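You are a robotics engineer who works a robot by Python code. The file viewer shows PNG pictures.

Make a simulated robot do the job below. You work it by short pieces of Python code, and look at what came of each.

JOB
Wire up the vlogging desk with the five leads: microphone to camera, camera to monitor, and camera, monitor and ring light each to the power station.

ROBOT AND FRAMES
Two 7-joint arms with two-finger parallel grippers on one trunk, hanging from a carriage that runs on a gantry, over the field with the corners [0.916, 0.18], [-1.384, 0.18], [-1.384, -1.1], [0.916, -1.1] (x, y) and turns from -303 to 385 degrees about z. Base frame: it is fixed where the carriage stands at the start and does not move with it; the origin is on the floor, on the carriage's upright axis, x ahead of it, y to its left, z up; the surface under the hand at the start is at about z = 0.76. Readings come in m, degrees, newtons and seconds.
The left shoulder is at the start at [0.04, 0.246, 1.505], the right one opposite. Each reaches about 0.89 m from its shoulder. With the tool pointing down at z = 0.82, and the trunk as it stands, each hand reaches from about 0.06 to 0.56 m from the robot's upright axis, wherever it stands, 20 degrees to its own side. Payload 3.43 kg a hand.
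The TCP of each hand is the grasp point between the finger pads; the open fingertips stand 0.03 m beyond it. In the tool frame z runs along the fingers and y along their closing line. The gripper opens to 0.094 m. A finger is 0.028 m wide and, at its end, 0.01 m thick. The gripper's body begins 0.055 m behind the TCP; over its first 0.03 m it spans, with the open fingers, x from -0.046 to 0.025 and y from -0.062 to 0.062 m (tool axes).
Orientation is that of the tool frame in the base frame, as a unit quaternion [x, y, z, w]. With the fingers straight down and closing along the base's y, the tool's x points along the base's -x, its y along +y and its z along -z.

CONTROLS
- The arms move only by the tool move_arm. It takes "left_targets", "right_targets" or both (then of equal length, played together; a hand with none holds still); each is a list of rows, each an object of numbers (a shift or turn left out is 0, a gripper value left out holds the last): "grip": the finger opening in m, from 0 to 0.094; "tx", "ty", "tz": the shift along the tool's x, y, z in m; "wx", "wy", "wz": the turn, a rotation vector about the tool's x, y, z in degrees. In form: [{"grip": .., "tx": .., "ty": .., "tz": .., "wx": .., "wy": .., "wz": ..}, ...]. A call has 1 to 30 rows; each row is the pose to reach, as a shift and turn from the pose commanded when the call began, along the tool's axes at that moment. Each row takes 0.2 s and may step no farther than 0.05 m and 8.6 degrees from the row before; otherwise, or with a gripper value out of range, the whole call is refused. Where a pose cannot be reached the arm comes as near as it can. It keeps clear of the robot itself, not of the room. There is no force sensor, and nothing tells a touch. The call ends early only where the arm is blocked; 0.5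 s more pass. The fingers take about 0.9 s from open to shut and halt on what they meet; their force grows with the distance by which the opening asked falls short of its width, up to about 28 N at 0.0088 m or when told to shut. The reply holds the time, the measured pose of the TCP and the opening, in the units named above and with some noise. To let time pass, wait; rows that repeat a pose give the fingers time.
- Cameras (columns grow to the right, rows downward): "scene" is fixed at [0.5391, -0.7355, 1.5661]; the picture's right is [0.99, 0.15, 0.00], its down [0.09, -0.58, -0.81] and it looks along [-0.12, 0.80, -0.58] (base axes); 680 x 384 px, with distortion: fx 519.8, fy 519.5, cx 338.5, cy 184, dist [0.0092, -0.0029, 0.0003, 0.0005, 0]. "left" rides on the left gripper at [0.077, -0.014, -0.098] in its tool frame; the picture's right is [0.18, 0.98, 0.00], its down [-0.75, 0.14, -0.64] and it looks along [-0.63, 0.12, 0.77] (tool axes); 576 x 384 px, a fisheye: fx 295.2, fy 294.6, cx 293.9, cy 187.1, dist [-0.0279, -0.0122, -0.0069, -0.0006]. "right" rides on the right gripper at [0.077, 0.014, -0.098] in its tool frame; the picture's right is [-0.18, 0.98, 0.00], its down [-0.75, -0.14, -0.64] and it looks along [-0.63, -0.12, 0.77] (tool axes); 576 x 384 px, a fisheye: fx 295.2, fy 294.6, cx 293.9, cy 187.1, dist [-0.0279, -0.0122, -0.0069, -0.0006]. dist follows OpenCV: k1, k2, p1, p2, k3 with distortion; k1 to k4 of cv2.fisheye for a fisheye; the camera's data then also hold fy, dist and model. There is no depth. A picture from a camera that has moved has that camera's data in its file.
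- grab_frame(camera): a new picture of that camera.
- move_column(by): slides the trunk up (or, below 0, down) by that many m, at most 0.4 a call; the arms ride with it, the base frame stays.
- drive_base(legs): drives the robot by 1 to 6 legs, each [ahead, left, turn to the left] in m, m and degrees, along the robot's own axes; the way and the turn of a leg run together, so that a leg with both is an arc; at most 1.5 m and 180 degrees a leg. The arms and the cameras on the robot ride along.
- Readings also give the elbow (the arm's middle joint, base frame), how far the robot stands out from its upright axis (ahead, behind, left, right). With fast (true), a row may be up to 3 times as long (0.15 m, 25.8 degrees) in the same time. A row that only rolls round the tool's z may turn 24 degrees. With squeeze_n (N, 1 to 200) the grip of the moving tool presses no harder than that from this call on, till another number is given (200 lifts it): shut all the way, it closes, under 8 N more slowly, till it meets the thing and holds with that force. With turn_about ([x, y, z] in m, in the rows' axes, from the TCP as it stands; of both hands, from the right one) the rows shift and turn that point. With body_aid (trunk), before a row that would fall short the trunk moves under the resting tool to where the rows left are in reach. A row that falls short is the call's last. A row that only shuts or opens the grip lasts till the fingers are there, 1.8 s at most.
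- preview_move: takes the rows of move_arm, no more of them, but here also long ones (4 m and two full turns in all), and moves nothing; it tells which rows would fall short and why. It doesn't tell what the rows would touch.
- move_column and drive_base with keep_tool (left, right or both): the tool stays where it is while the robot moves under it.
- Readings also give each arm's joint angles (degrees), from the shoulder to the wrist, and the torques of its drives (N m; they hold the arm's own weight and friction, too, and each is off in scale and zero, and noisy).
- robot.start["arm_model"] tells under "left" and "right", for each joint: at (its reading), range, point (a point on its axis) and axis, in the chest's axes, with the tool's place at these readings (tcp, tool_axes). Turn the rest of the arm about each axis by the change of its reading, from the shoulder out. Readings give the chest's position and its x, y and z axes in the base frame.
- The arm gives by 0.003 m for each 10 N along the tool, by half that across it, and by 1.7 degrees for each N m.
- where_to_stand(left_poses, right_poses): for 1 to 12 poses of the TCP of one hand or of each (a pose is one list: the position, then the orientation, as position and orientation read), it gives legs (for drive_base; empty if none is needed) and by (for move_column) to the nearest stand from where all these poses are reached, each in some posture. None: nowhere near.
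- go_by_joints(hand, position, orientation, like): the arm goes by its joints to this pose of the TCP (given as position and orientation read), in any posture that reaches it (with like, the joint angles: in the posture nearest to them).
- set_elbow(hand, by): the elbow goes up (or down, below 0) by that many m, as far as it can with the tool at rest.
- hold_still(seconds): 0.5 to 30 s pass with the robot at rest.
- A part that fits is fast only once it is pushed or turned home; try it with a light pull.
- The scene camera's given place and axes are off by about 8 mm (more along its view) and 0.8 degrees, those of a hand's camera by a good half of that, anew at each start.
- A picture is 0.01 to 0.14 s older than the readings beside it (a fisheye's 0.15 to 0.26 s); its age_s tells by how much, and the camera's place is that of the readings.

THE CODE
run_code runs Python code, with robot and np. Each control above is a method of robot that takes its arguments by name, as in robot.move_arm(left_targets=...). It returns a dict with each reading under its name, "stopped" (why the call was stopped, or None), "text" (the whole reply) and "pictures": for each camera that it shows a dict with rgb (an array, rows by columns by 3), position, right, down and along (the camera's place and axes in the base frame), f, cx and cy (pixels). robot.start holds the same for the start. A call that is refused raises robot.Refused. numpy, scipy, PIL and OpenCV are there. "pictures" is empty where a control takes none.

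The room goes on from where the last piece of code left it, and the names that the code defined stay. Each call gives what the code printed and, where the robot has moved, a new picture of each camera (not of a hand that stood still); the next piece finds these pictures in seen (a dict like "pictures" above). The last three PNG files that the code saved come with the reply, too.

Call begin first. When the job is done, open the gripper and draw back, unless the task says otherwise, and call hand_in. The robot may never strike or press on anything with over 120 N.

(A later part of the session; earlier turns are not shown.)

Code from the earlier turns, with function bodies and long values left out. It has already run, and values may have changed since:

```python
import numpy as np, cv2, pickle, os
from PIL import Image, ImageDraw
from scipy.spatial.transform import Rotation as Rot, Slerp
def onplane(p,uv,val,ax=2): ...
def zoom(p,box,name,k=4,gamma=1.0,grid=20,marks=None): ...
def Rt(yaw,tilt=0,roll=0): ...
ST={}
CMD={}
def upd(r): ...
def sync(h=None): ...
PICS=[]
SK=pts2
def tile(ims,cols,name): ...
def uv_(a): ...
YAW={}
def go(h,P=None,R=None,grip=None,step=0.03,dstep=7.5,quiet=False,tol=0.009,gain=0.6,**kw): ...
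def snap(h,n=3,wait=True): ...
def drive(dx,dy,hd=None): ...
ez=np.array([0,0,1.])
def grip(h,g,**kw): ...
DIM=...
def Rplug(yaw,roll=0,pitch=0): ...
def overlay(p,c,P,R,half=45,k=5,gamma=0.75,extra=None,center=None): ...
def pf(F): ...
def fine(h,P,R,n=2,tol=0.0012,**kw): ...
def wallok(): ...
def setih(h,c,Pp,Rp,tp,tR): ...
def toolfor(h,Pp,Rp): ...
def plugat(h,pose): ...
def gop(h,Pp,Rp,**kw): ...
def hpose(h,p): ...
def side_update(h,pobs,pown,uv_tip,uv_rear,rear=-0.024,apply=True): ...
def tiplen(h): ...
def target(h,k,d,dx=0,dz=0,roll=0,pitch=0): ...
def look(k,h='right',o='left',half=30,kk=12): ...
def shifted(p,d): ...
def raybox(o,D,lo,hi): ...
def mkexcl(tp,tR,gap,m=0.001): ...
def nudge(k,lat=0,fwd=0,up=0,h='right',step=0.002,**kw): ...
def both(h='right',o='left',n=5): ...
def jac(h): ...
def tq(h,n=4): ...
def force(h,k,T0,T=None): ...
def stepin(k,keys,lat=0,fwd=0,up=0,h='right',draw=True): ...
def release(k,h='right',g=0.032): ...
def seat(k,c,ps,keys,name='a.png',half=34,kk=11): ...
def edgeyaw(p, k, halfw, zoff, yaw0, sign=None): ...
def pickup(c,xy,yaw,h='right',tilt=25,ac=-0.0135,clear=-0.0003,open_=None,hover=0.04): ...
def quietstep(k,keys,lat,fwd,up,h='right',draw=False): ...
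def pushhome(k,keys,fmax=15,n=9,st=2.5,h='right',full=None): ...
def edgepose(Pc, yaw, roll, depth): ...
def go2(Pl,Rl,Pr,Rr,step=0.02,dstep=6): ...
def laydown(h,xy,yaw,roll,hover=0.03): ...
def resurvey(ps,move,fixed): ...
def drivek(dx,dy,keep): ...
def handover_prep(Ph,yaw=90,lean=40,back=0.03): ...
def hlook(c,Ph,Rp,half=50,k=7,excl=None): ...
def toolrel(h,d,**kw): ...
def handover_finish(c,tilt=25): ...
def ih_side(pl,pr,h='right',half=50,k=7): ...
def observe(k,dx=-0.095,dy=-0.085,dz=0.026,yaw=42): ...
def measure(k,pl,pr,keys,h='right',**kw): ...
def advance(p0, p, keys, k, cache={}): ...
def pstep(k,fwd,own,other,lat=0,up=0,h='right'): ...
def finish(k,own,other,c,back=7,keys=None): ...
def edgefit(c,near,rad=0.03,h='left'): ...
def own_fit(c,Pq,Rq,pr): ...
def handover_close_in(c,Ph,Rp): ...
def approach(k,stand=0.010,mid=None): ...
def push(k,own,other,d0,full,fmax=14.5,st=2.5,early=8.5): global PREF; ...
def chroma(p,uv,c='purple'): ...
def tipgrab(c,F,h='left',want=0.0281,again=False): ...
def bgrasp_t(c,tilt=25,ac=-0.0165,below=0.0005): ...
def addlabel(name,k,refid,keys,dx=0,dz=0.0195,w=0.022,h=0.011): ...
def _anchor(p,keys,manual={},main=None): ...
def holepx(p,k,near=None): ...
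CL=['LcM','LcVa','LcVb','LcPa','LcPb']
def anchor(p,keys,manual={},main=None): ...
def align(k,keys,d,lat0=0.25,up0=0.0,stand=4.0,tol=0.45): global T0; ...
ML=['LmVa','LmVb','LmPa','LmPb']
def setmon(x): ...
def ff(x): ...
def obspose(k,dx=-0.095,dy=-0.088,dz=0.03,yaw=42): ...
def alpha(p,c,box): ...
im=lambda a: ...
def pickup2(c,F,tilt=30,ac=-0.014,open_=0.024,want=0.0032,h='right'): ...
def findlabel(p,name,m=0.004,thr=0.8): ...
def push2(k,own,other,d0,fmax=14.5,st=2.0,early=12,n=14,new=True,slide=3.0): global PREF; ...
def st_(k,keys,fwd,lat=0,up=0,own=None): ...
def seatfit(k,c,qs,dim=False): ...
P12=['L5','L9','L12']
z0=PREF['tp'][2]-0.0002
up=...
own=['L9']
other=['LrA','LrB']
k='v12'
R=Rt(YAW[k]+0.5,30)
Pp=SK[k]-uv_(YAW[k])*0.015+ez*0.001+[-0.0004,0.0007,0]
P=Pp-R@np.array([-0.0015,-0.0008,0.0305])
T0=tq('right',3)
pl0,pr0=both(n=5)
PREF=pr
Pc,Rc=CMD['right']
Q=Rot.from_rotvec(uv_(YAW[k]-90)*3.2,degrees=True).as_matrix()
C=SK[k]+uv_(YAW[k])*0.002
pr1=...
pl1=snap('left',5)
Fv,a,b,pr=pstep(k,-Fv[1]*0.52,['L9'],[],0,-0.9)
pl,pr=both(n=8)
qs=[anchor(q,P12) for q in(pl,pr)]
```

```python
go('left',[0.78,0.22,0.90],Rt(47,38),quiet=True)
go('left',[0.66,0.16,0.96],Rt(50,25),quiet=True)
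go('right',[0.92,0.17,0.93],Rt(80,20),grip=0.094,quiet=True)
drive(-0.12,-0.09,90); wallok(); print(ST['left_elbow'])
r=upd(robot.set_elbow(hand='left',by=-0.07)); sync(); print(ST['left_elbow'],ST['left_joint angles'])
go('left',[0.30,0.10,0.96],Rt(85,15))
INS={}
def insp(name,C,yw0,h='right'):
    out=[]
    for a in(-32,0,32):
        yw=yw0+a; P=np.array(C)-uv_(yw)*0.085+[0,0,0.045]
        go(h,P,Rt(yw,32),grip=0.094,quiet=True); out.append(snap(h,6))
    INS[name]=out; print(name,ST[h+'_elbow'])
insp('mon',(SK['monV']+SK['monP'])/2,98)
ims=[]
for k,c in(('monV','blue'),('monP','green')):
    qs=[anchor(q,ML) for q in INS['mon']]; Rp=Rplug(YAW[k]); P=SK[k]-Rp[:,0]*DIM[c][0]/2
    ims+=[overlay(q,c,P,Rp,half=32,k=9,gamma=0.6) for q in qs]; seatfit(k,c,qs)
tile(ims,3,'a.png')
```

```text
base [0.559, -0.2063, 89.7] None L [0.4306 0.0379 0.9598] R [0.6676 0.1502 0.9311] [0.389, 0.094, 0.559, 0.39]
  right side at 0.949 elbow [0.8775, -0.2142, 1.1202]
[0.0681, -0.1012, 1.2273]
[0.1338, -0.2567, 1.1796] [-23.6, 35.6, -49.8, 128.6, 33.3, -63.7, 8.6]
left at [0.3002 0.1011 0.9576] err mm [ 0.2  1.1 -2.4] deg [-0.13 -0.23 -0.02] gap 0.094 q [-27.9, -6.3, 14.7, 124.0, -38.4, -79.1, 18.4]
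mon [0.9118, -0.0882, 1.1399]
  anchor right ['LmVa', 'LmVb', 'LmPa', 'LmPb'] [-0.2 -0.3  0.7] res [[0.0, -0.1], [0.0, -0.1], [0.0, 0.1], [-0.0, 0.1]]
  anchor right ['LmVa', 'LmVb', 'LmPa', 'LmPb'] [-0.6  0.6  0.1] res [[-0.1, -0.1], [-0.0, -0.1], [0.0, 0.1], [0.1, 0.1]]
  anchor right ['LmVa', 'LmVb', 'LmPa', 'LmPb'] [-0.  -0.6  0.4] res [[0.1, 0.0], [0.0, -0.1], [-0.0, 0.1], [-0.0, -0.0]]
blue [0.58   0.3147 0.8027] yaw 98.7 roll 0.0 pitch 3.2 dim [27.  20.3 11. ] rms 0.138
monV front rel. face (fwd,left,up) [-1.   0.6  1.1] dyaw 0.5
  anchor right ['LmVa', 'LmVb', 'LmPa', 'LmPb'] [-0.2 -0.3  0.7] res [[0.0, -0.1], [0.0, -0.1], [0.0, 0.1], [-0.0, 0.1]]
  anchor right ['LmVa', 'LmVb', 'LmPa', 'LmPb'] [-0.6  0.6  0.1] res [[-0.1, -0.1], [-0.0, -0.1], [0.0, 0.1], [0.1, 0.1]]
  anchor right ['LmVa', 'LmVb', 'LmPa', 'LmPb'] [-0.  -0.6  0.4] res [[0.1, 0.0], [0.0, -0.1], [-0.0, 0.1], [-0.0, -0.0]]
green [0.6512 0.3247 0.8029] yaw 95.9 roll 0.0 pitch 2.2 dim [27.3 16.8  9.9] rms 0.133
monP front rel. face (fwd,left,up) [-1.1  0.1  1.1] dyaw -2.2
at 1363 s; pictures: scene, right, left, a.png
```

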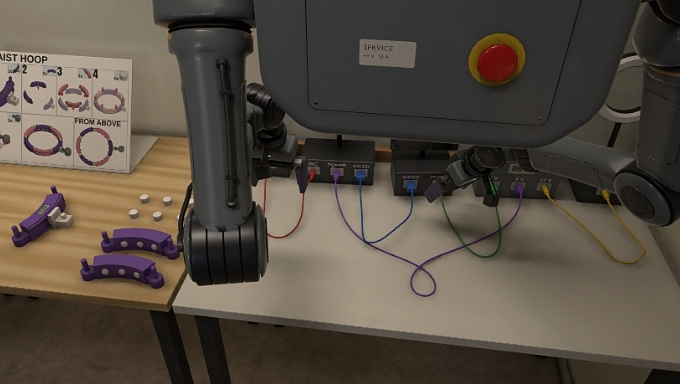

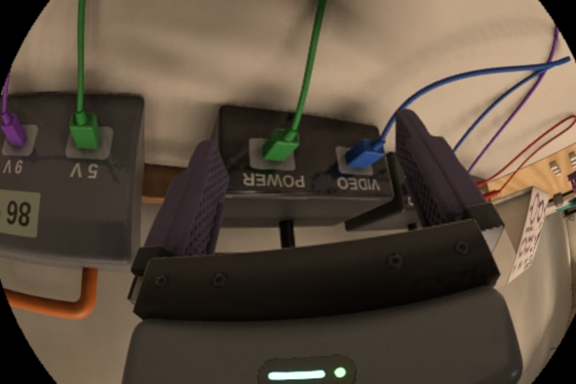

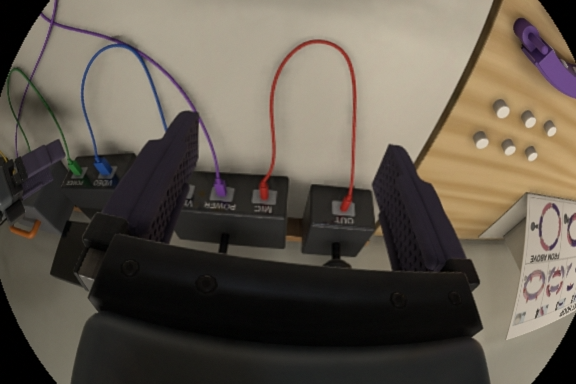

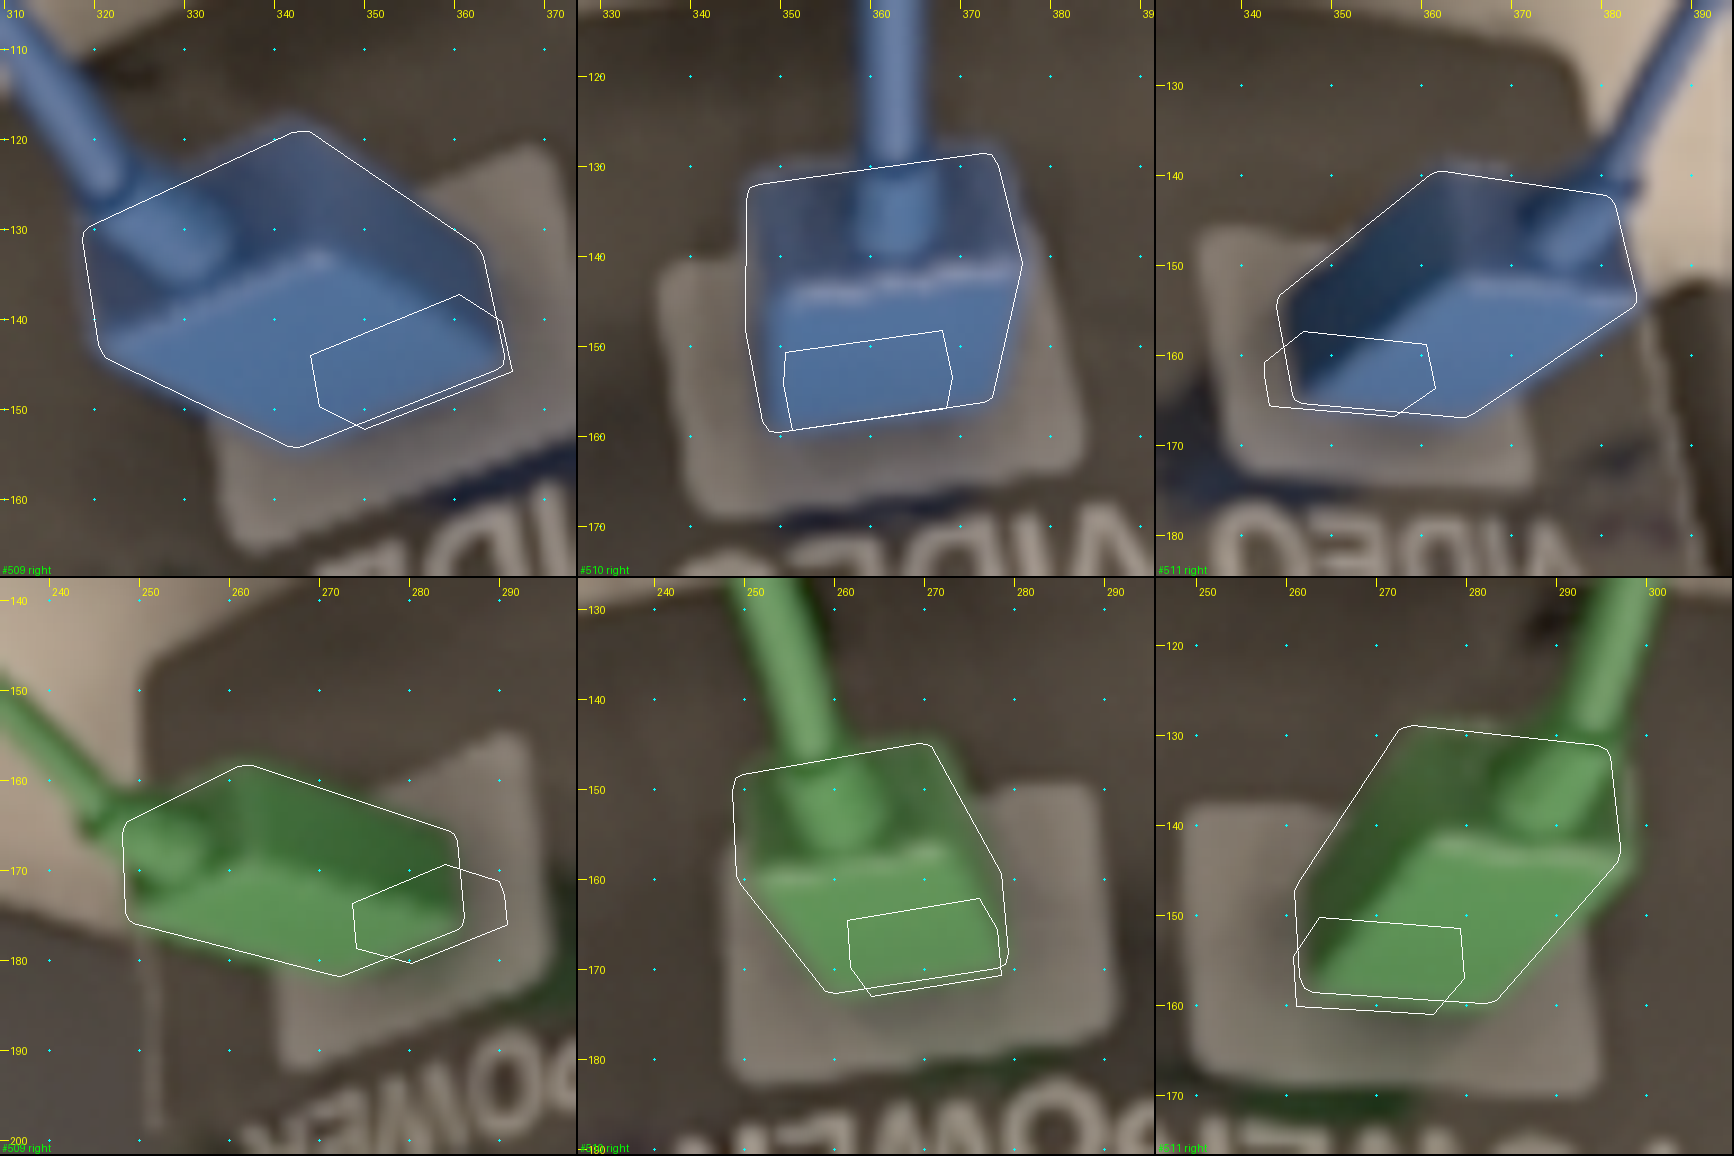

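```python
def chk(name,pairs,keys,fn):
    ims=[]; import io,contextlib
    with contextlib.redirect_stdout(io.StringIO()): qs=[anchor(q,keys) for q in INS[name]]
    for k,c in pairs:
        Rp=Rplug(YAW[k]); P=SK[k]-Rp[:,0]*DIM[c][0]/2
        ims+=[overlay(q,c,P,Rp,half=32,k=7,gamma=0.6) for q in qs]; seatfit(k,c,qs)
    tile(ims,3,fn)
go('right',[0.74,0.22,0.90],Rt(90,28),quiet=True)
insp('ps',(SK['v5']+SK['v9'])/2,95); chk('ps',[('v5','green'),('v9','purple')],P12,'a.png')
go('right',[0.74,0.18,0.92],Rt(90,25),quiet=True)
go('left',[0.30,0.08,0.98],Rt(85,15),quiet=True)
drive(-0.33,0.0)
insp('cam',SK['camP'],93); chk('cam',[('camM','red'),('camP','purple'),('camV','blue')],CL,'b.png')
```

```text
ps [0.9949, -0.0872, 1.1826]
green [0.7819 0.3385 0.8025] yaw 94.9 roll 0.0 pitch 2.8 dim [27.3 16.8  9.9] rms 0.117
v5 front rel. face (fwd,left,up) [-0.8  0.2  0.9] dyaw 0.2
purple [0.8453 0.3437 0.8026] yaw 93.8 roll 0.0 pitch 0.9 dim [27.7 13.7  8.9] rms 0.136
v9 front rel. face (fwd,left,up) [-0.5  0.3  0.6] dyaw -0.9
base [0.2328, -0.2026, 89.6] None L [-0.0262  0.0835  0.9814] R [0.4149 0.1802 0.9179] [0.409, 0.189, 0.324, 0.493]
cam [0.6616, -0.0563, 1.1881]
red [0.3279 0.3372 0.8025] yaw 94.5 roll 0.0 pitch 1.0 dim [27.6 11.4 11.4] rms 0.304
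camM front rel. face (fwd,left,up) [ 0.7 -0.1  0.1] dyaw 1.1
purple [0.3892 0.3394 0.8027] yaw 93.1 roll 0.0 pitch 2.0 dim [27.7 13.7  8.9] rms 0.135
camP front rel. face (fwd,left,up) [-0.7  0.1  0.6] dyaw -0.3
blue [0.4508 0.3436 0.8027] yaw 93.5 roll 0.0 pitch 2.4 dim [27.  20.3 11. ] rms 0.221
camV front rel. face (fwd,left,up) [-0.5  0.5  0.9] dyaw 0.1
at 1381 s; pictures: scene, right, left, a.png, b.png
```

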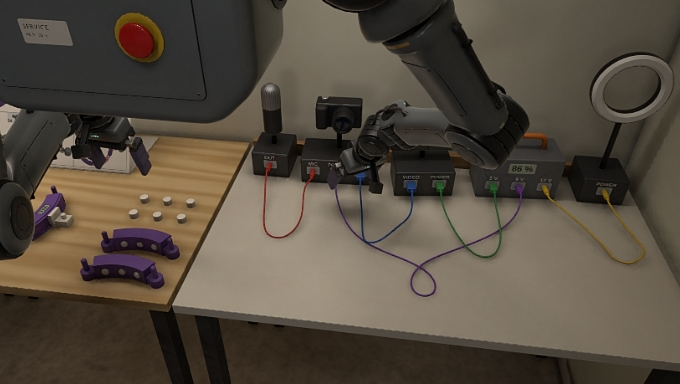

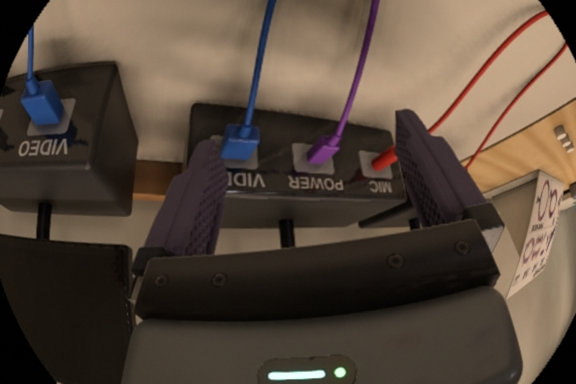

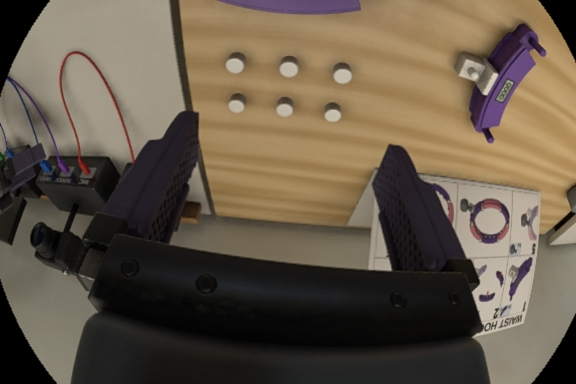

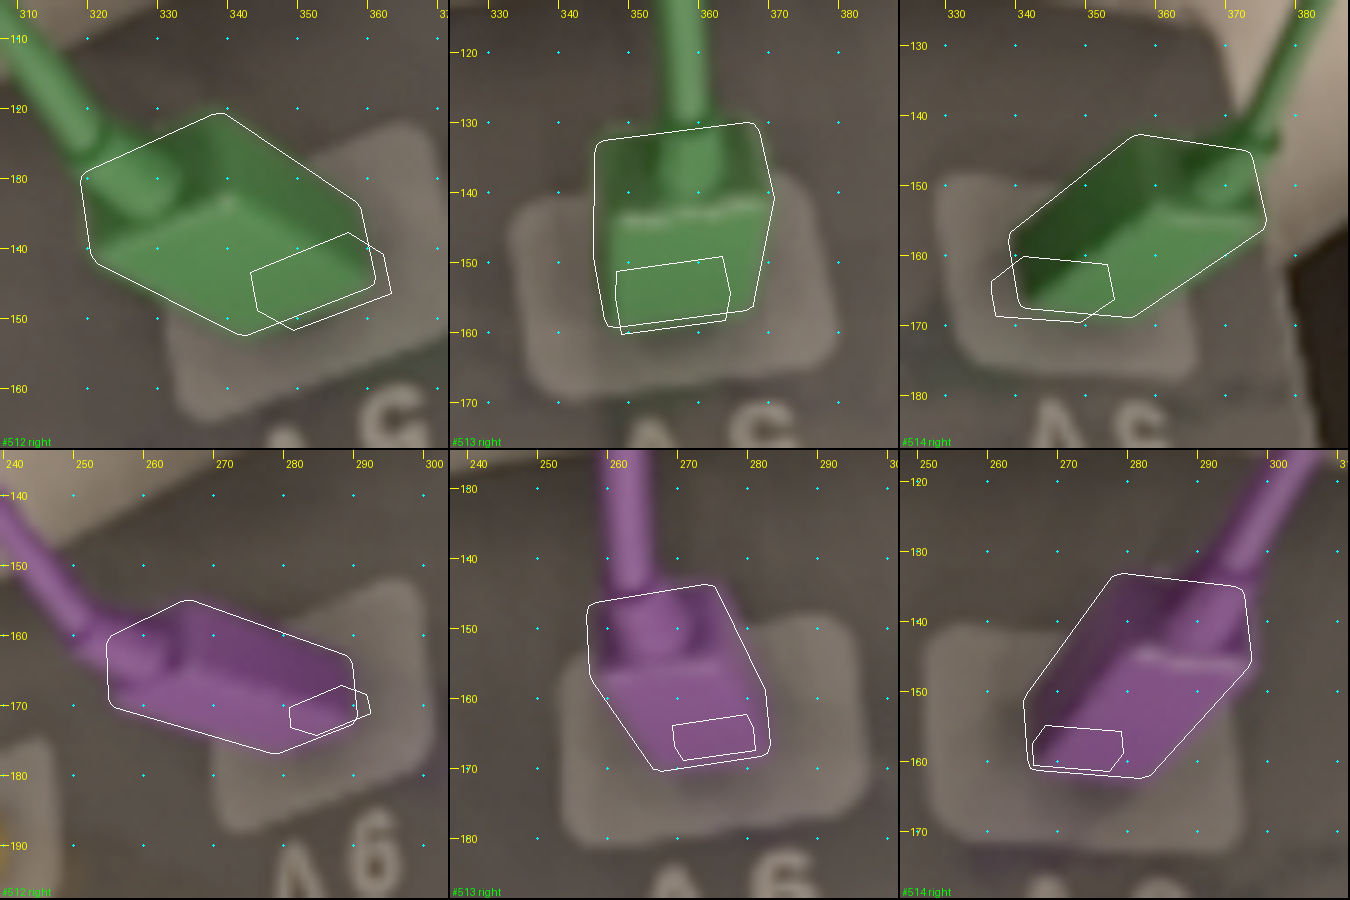

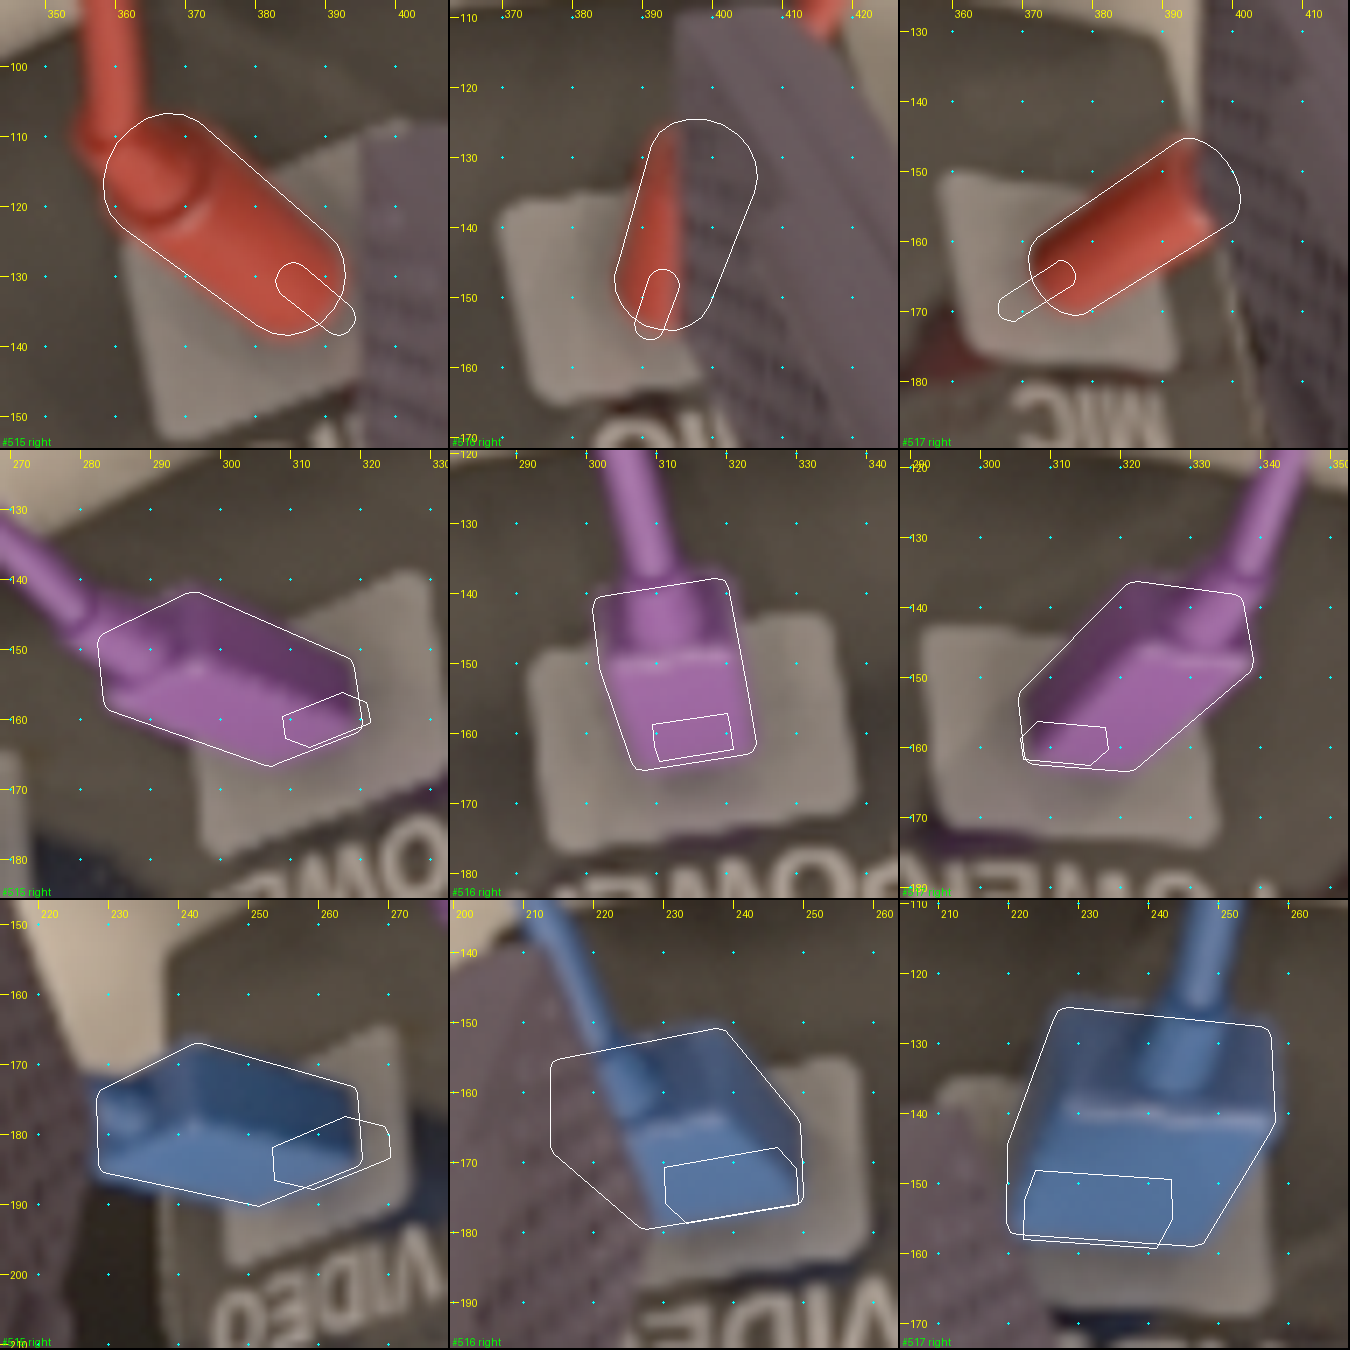

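```python
go('right',[0.36,0.20,0.90],Rt(95,28),quiet=True)
go('left',[-0.06,0.05,0.99],Rt(85,15),quiet=True)
drive(-0.08,0.0)
insp('mic',(SK['mic']*2+SK['camM'])/3,92); chk('mic',[('mic','red')],CL,'a.png')
go('right',[0.30,0.14,0.97],Rt(90,15),grip=0.094,quiet=True)
drive(-0.12,-0.22)
upd(robot.hold_still(seconds=2))
s1=robot.grab_frame(camera='scene')['pictures']['scene']['rgb']; s0=robot.start['pictures']['scene']['rgb']
Image.fromarray(np.vstack([cv2.resize(s,None,fx=2,fy=2,interpolation=cv2.INTER_CUBIC) for s in(s0,s1)])).save('b.png')
print(ST['left_finger_gap'],ST['right_finger_gap'],ST['left_position'],ST['right_position'])
```

```text
base [0.1522, -0.2044, 89.5] None L [-0.1403  0.0498  0.9915] R [0.2808 0.2003 0.899 ] [0.434, 0.156, 0.361, 0.488]
mic [0.5586, -0.0332, 1.1828]
red [0.2103 0.347  0.8033] yaw 89.8 roll 0.0 pitch 1.4 dim [27.6 11.4 11.4] rms 0.144
mic front rel. face (fwd,left,up) [-1.1 -0.4  0.9] dyaw 0.0
base [0.0304, -0.4211, 89.3] None L [-0.2621 -0.1676  0.9912] R [ 0.1802 -0.0791  0.9707] [0.371, 0.156, 0.361, 0.323]
0.094 0.0943 [-0.2621, -0.1676, 0.9912] [0.1802, -0.0791, 0.9707]
at 1400 s; pictures: scene, right, left, a.png, b.png
```

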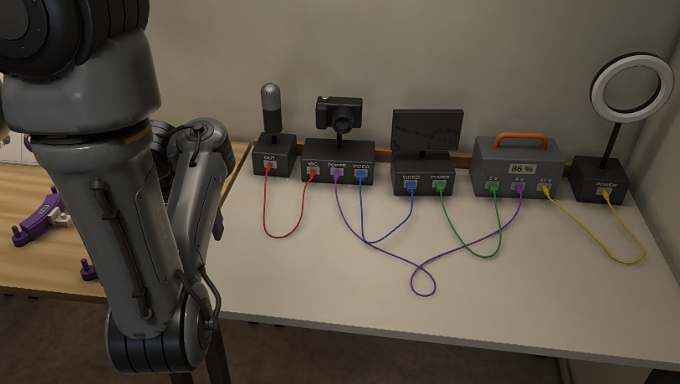

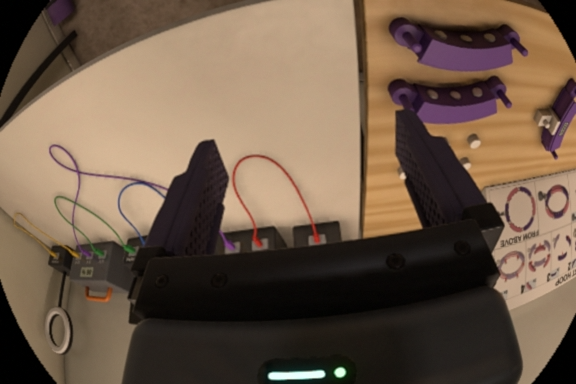

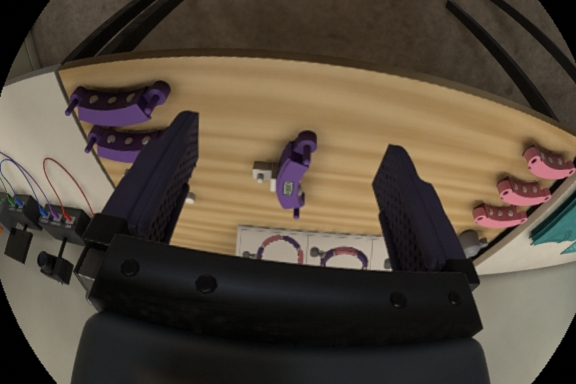

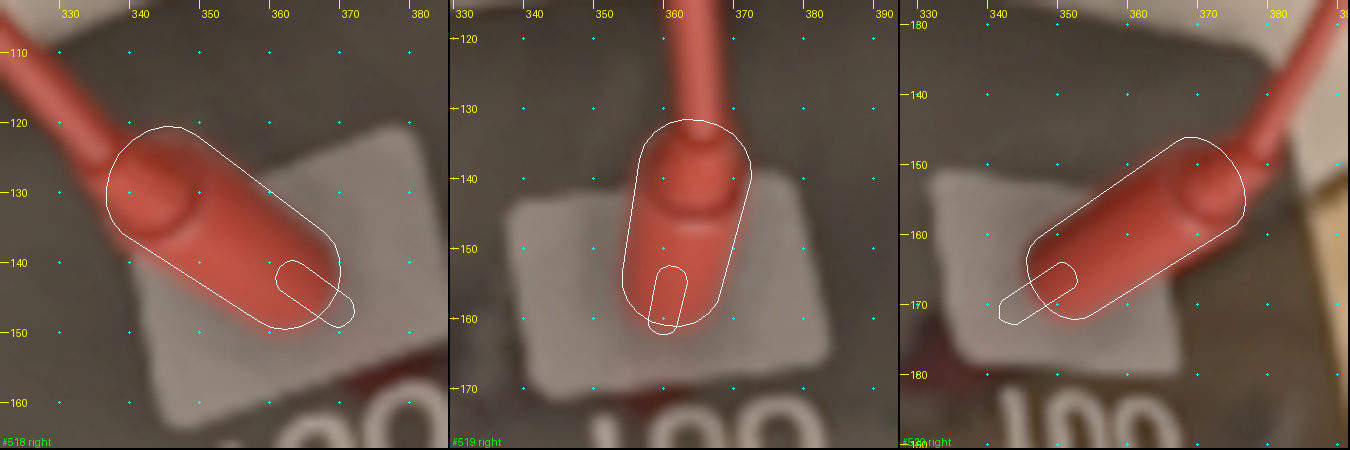

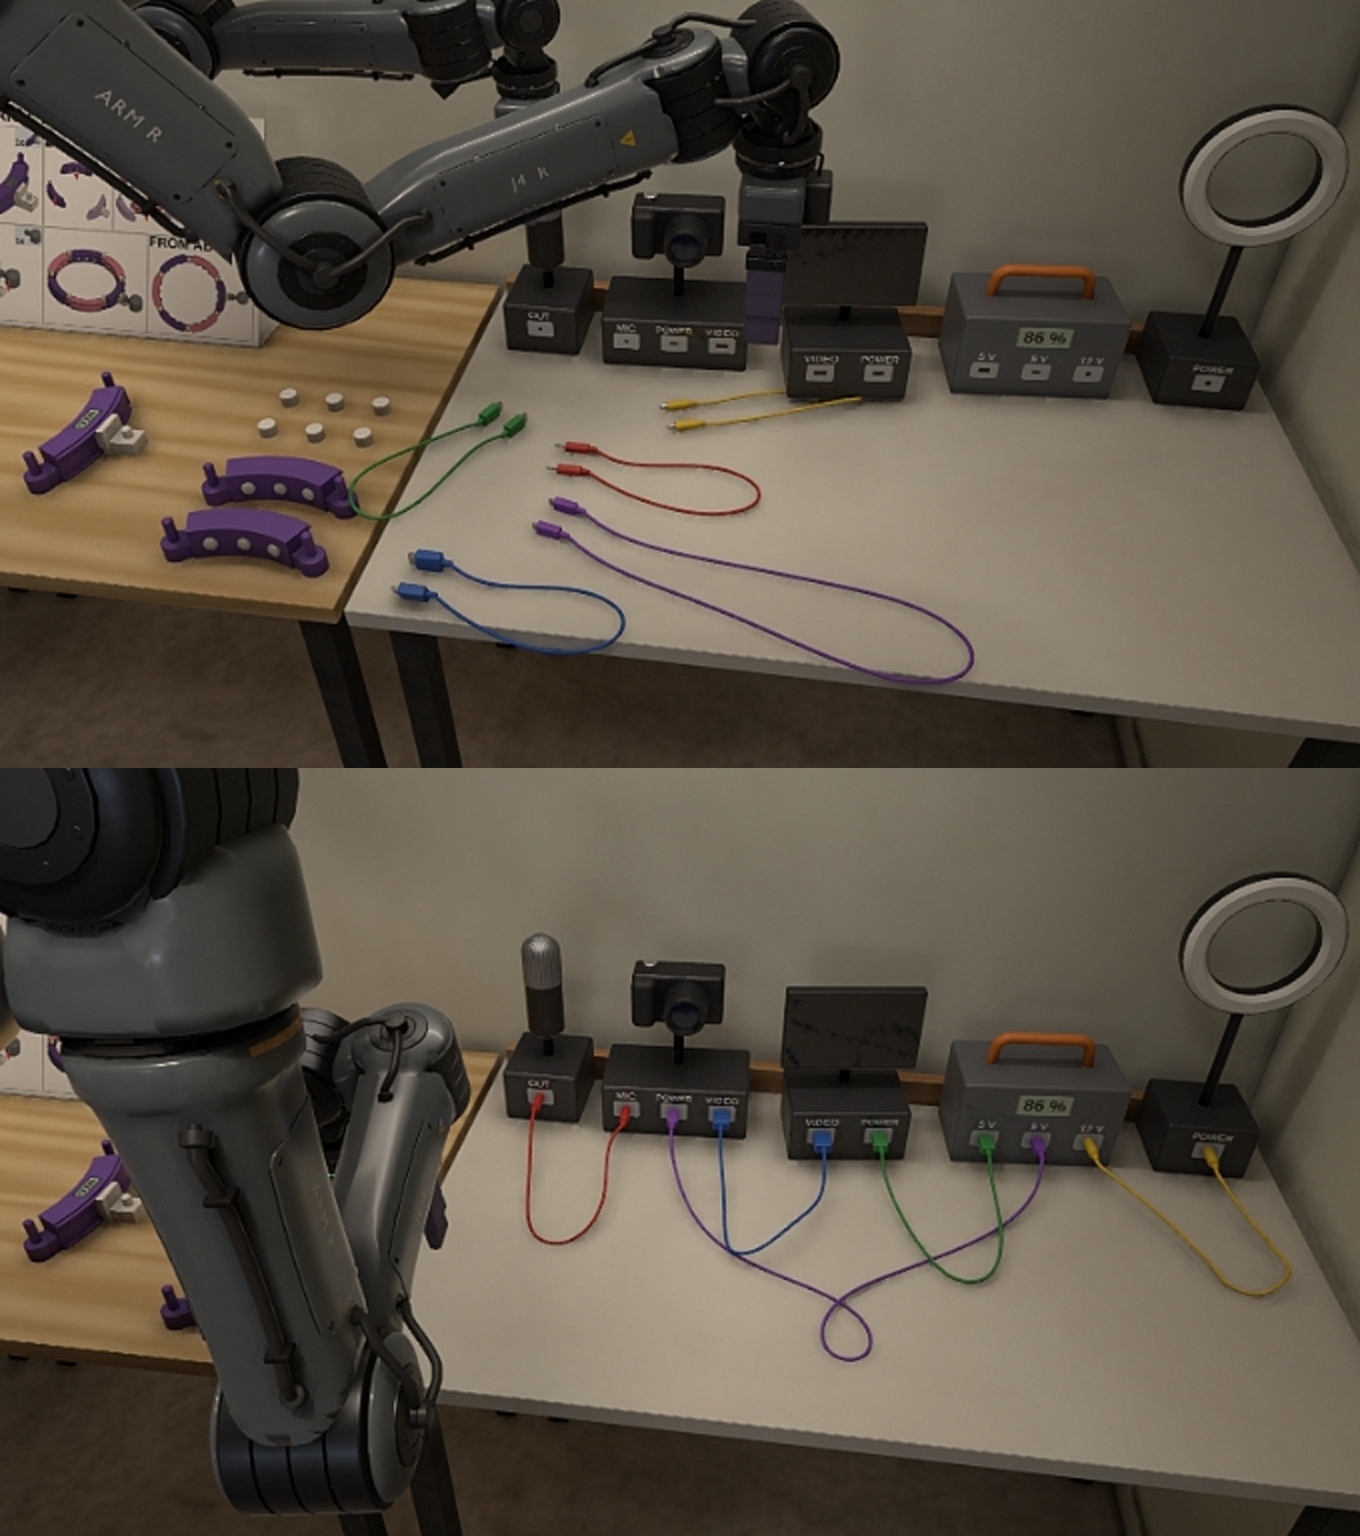

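```python
p=snap('right',5); print(onplane(p,[60,10],0.0))
zoom(p,(0,0,160,110),'a.png',6,0.6)
go('right',[0.32,-0.14,0.98],Rt(20,35),quiet=True); p2=snap('right',4)
Image.fromarray(cv2.resize(((p2['rgb']/255.)**0.7*255).astype(np.uint8),None,fx=2,fy=2)).save('b.png')
```

```text
[[ 1.1065 -0.2026  0.    ]]
at 1404 s; pictures: scene, right, a.png, b.png
```

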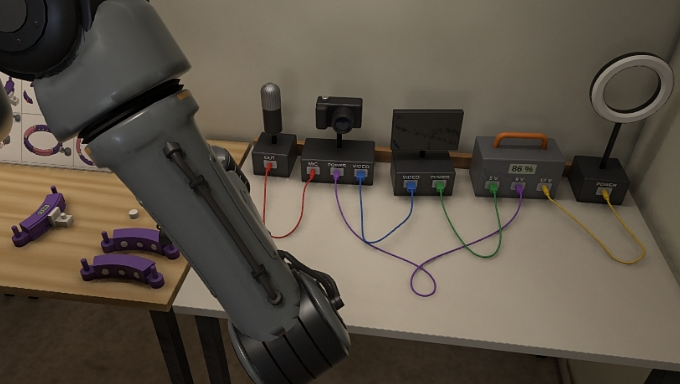

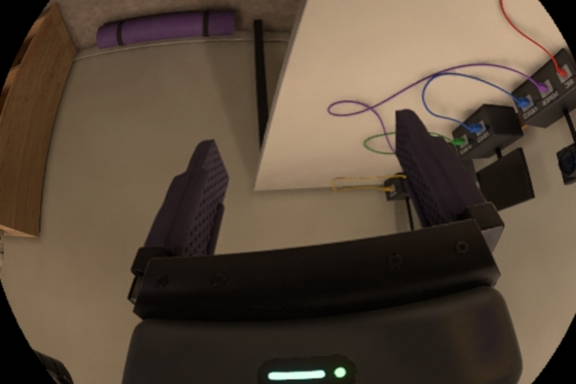

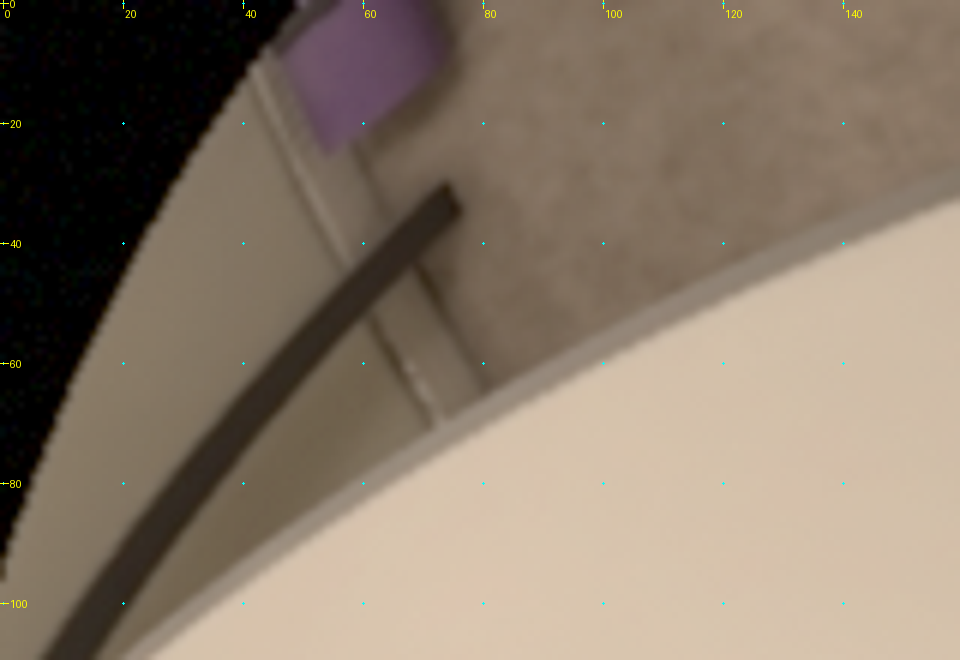

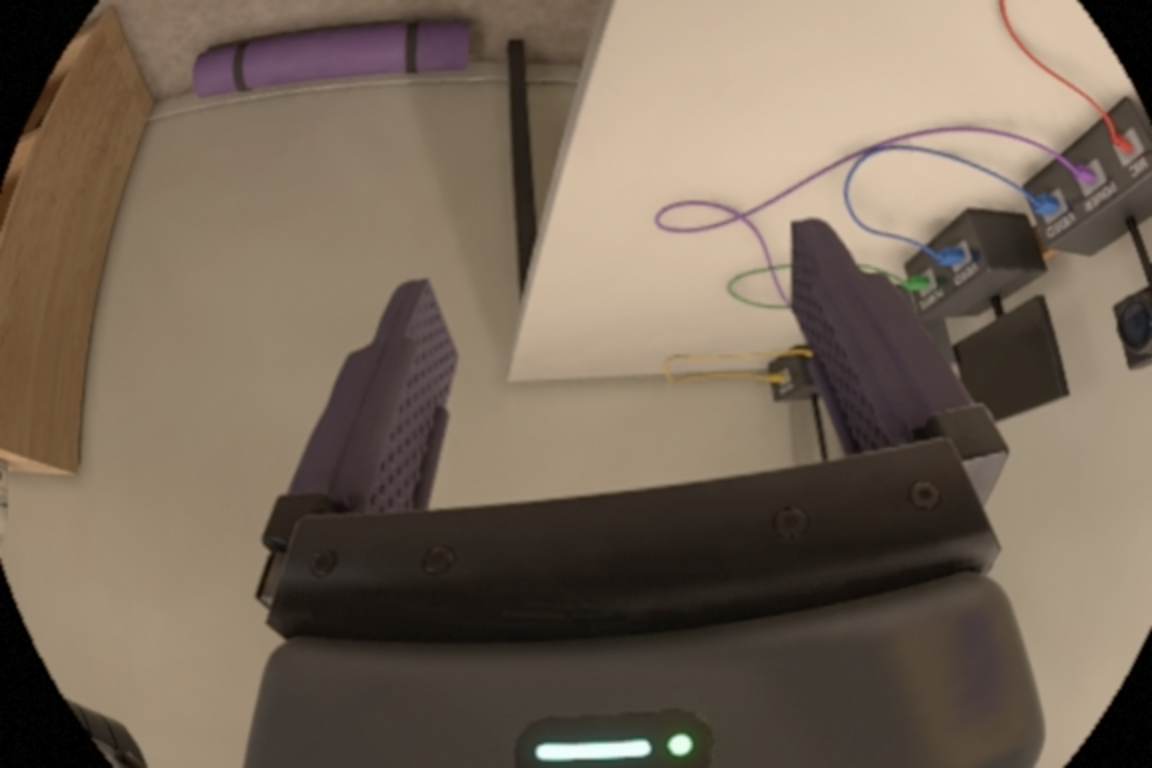

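Request:
hand_in()

```text
Handed in.
```

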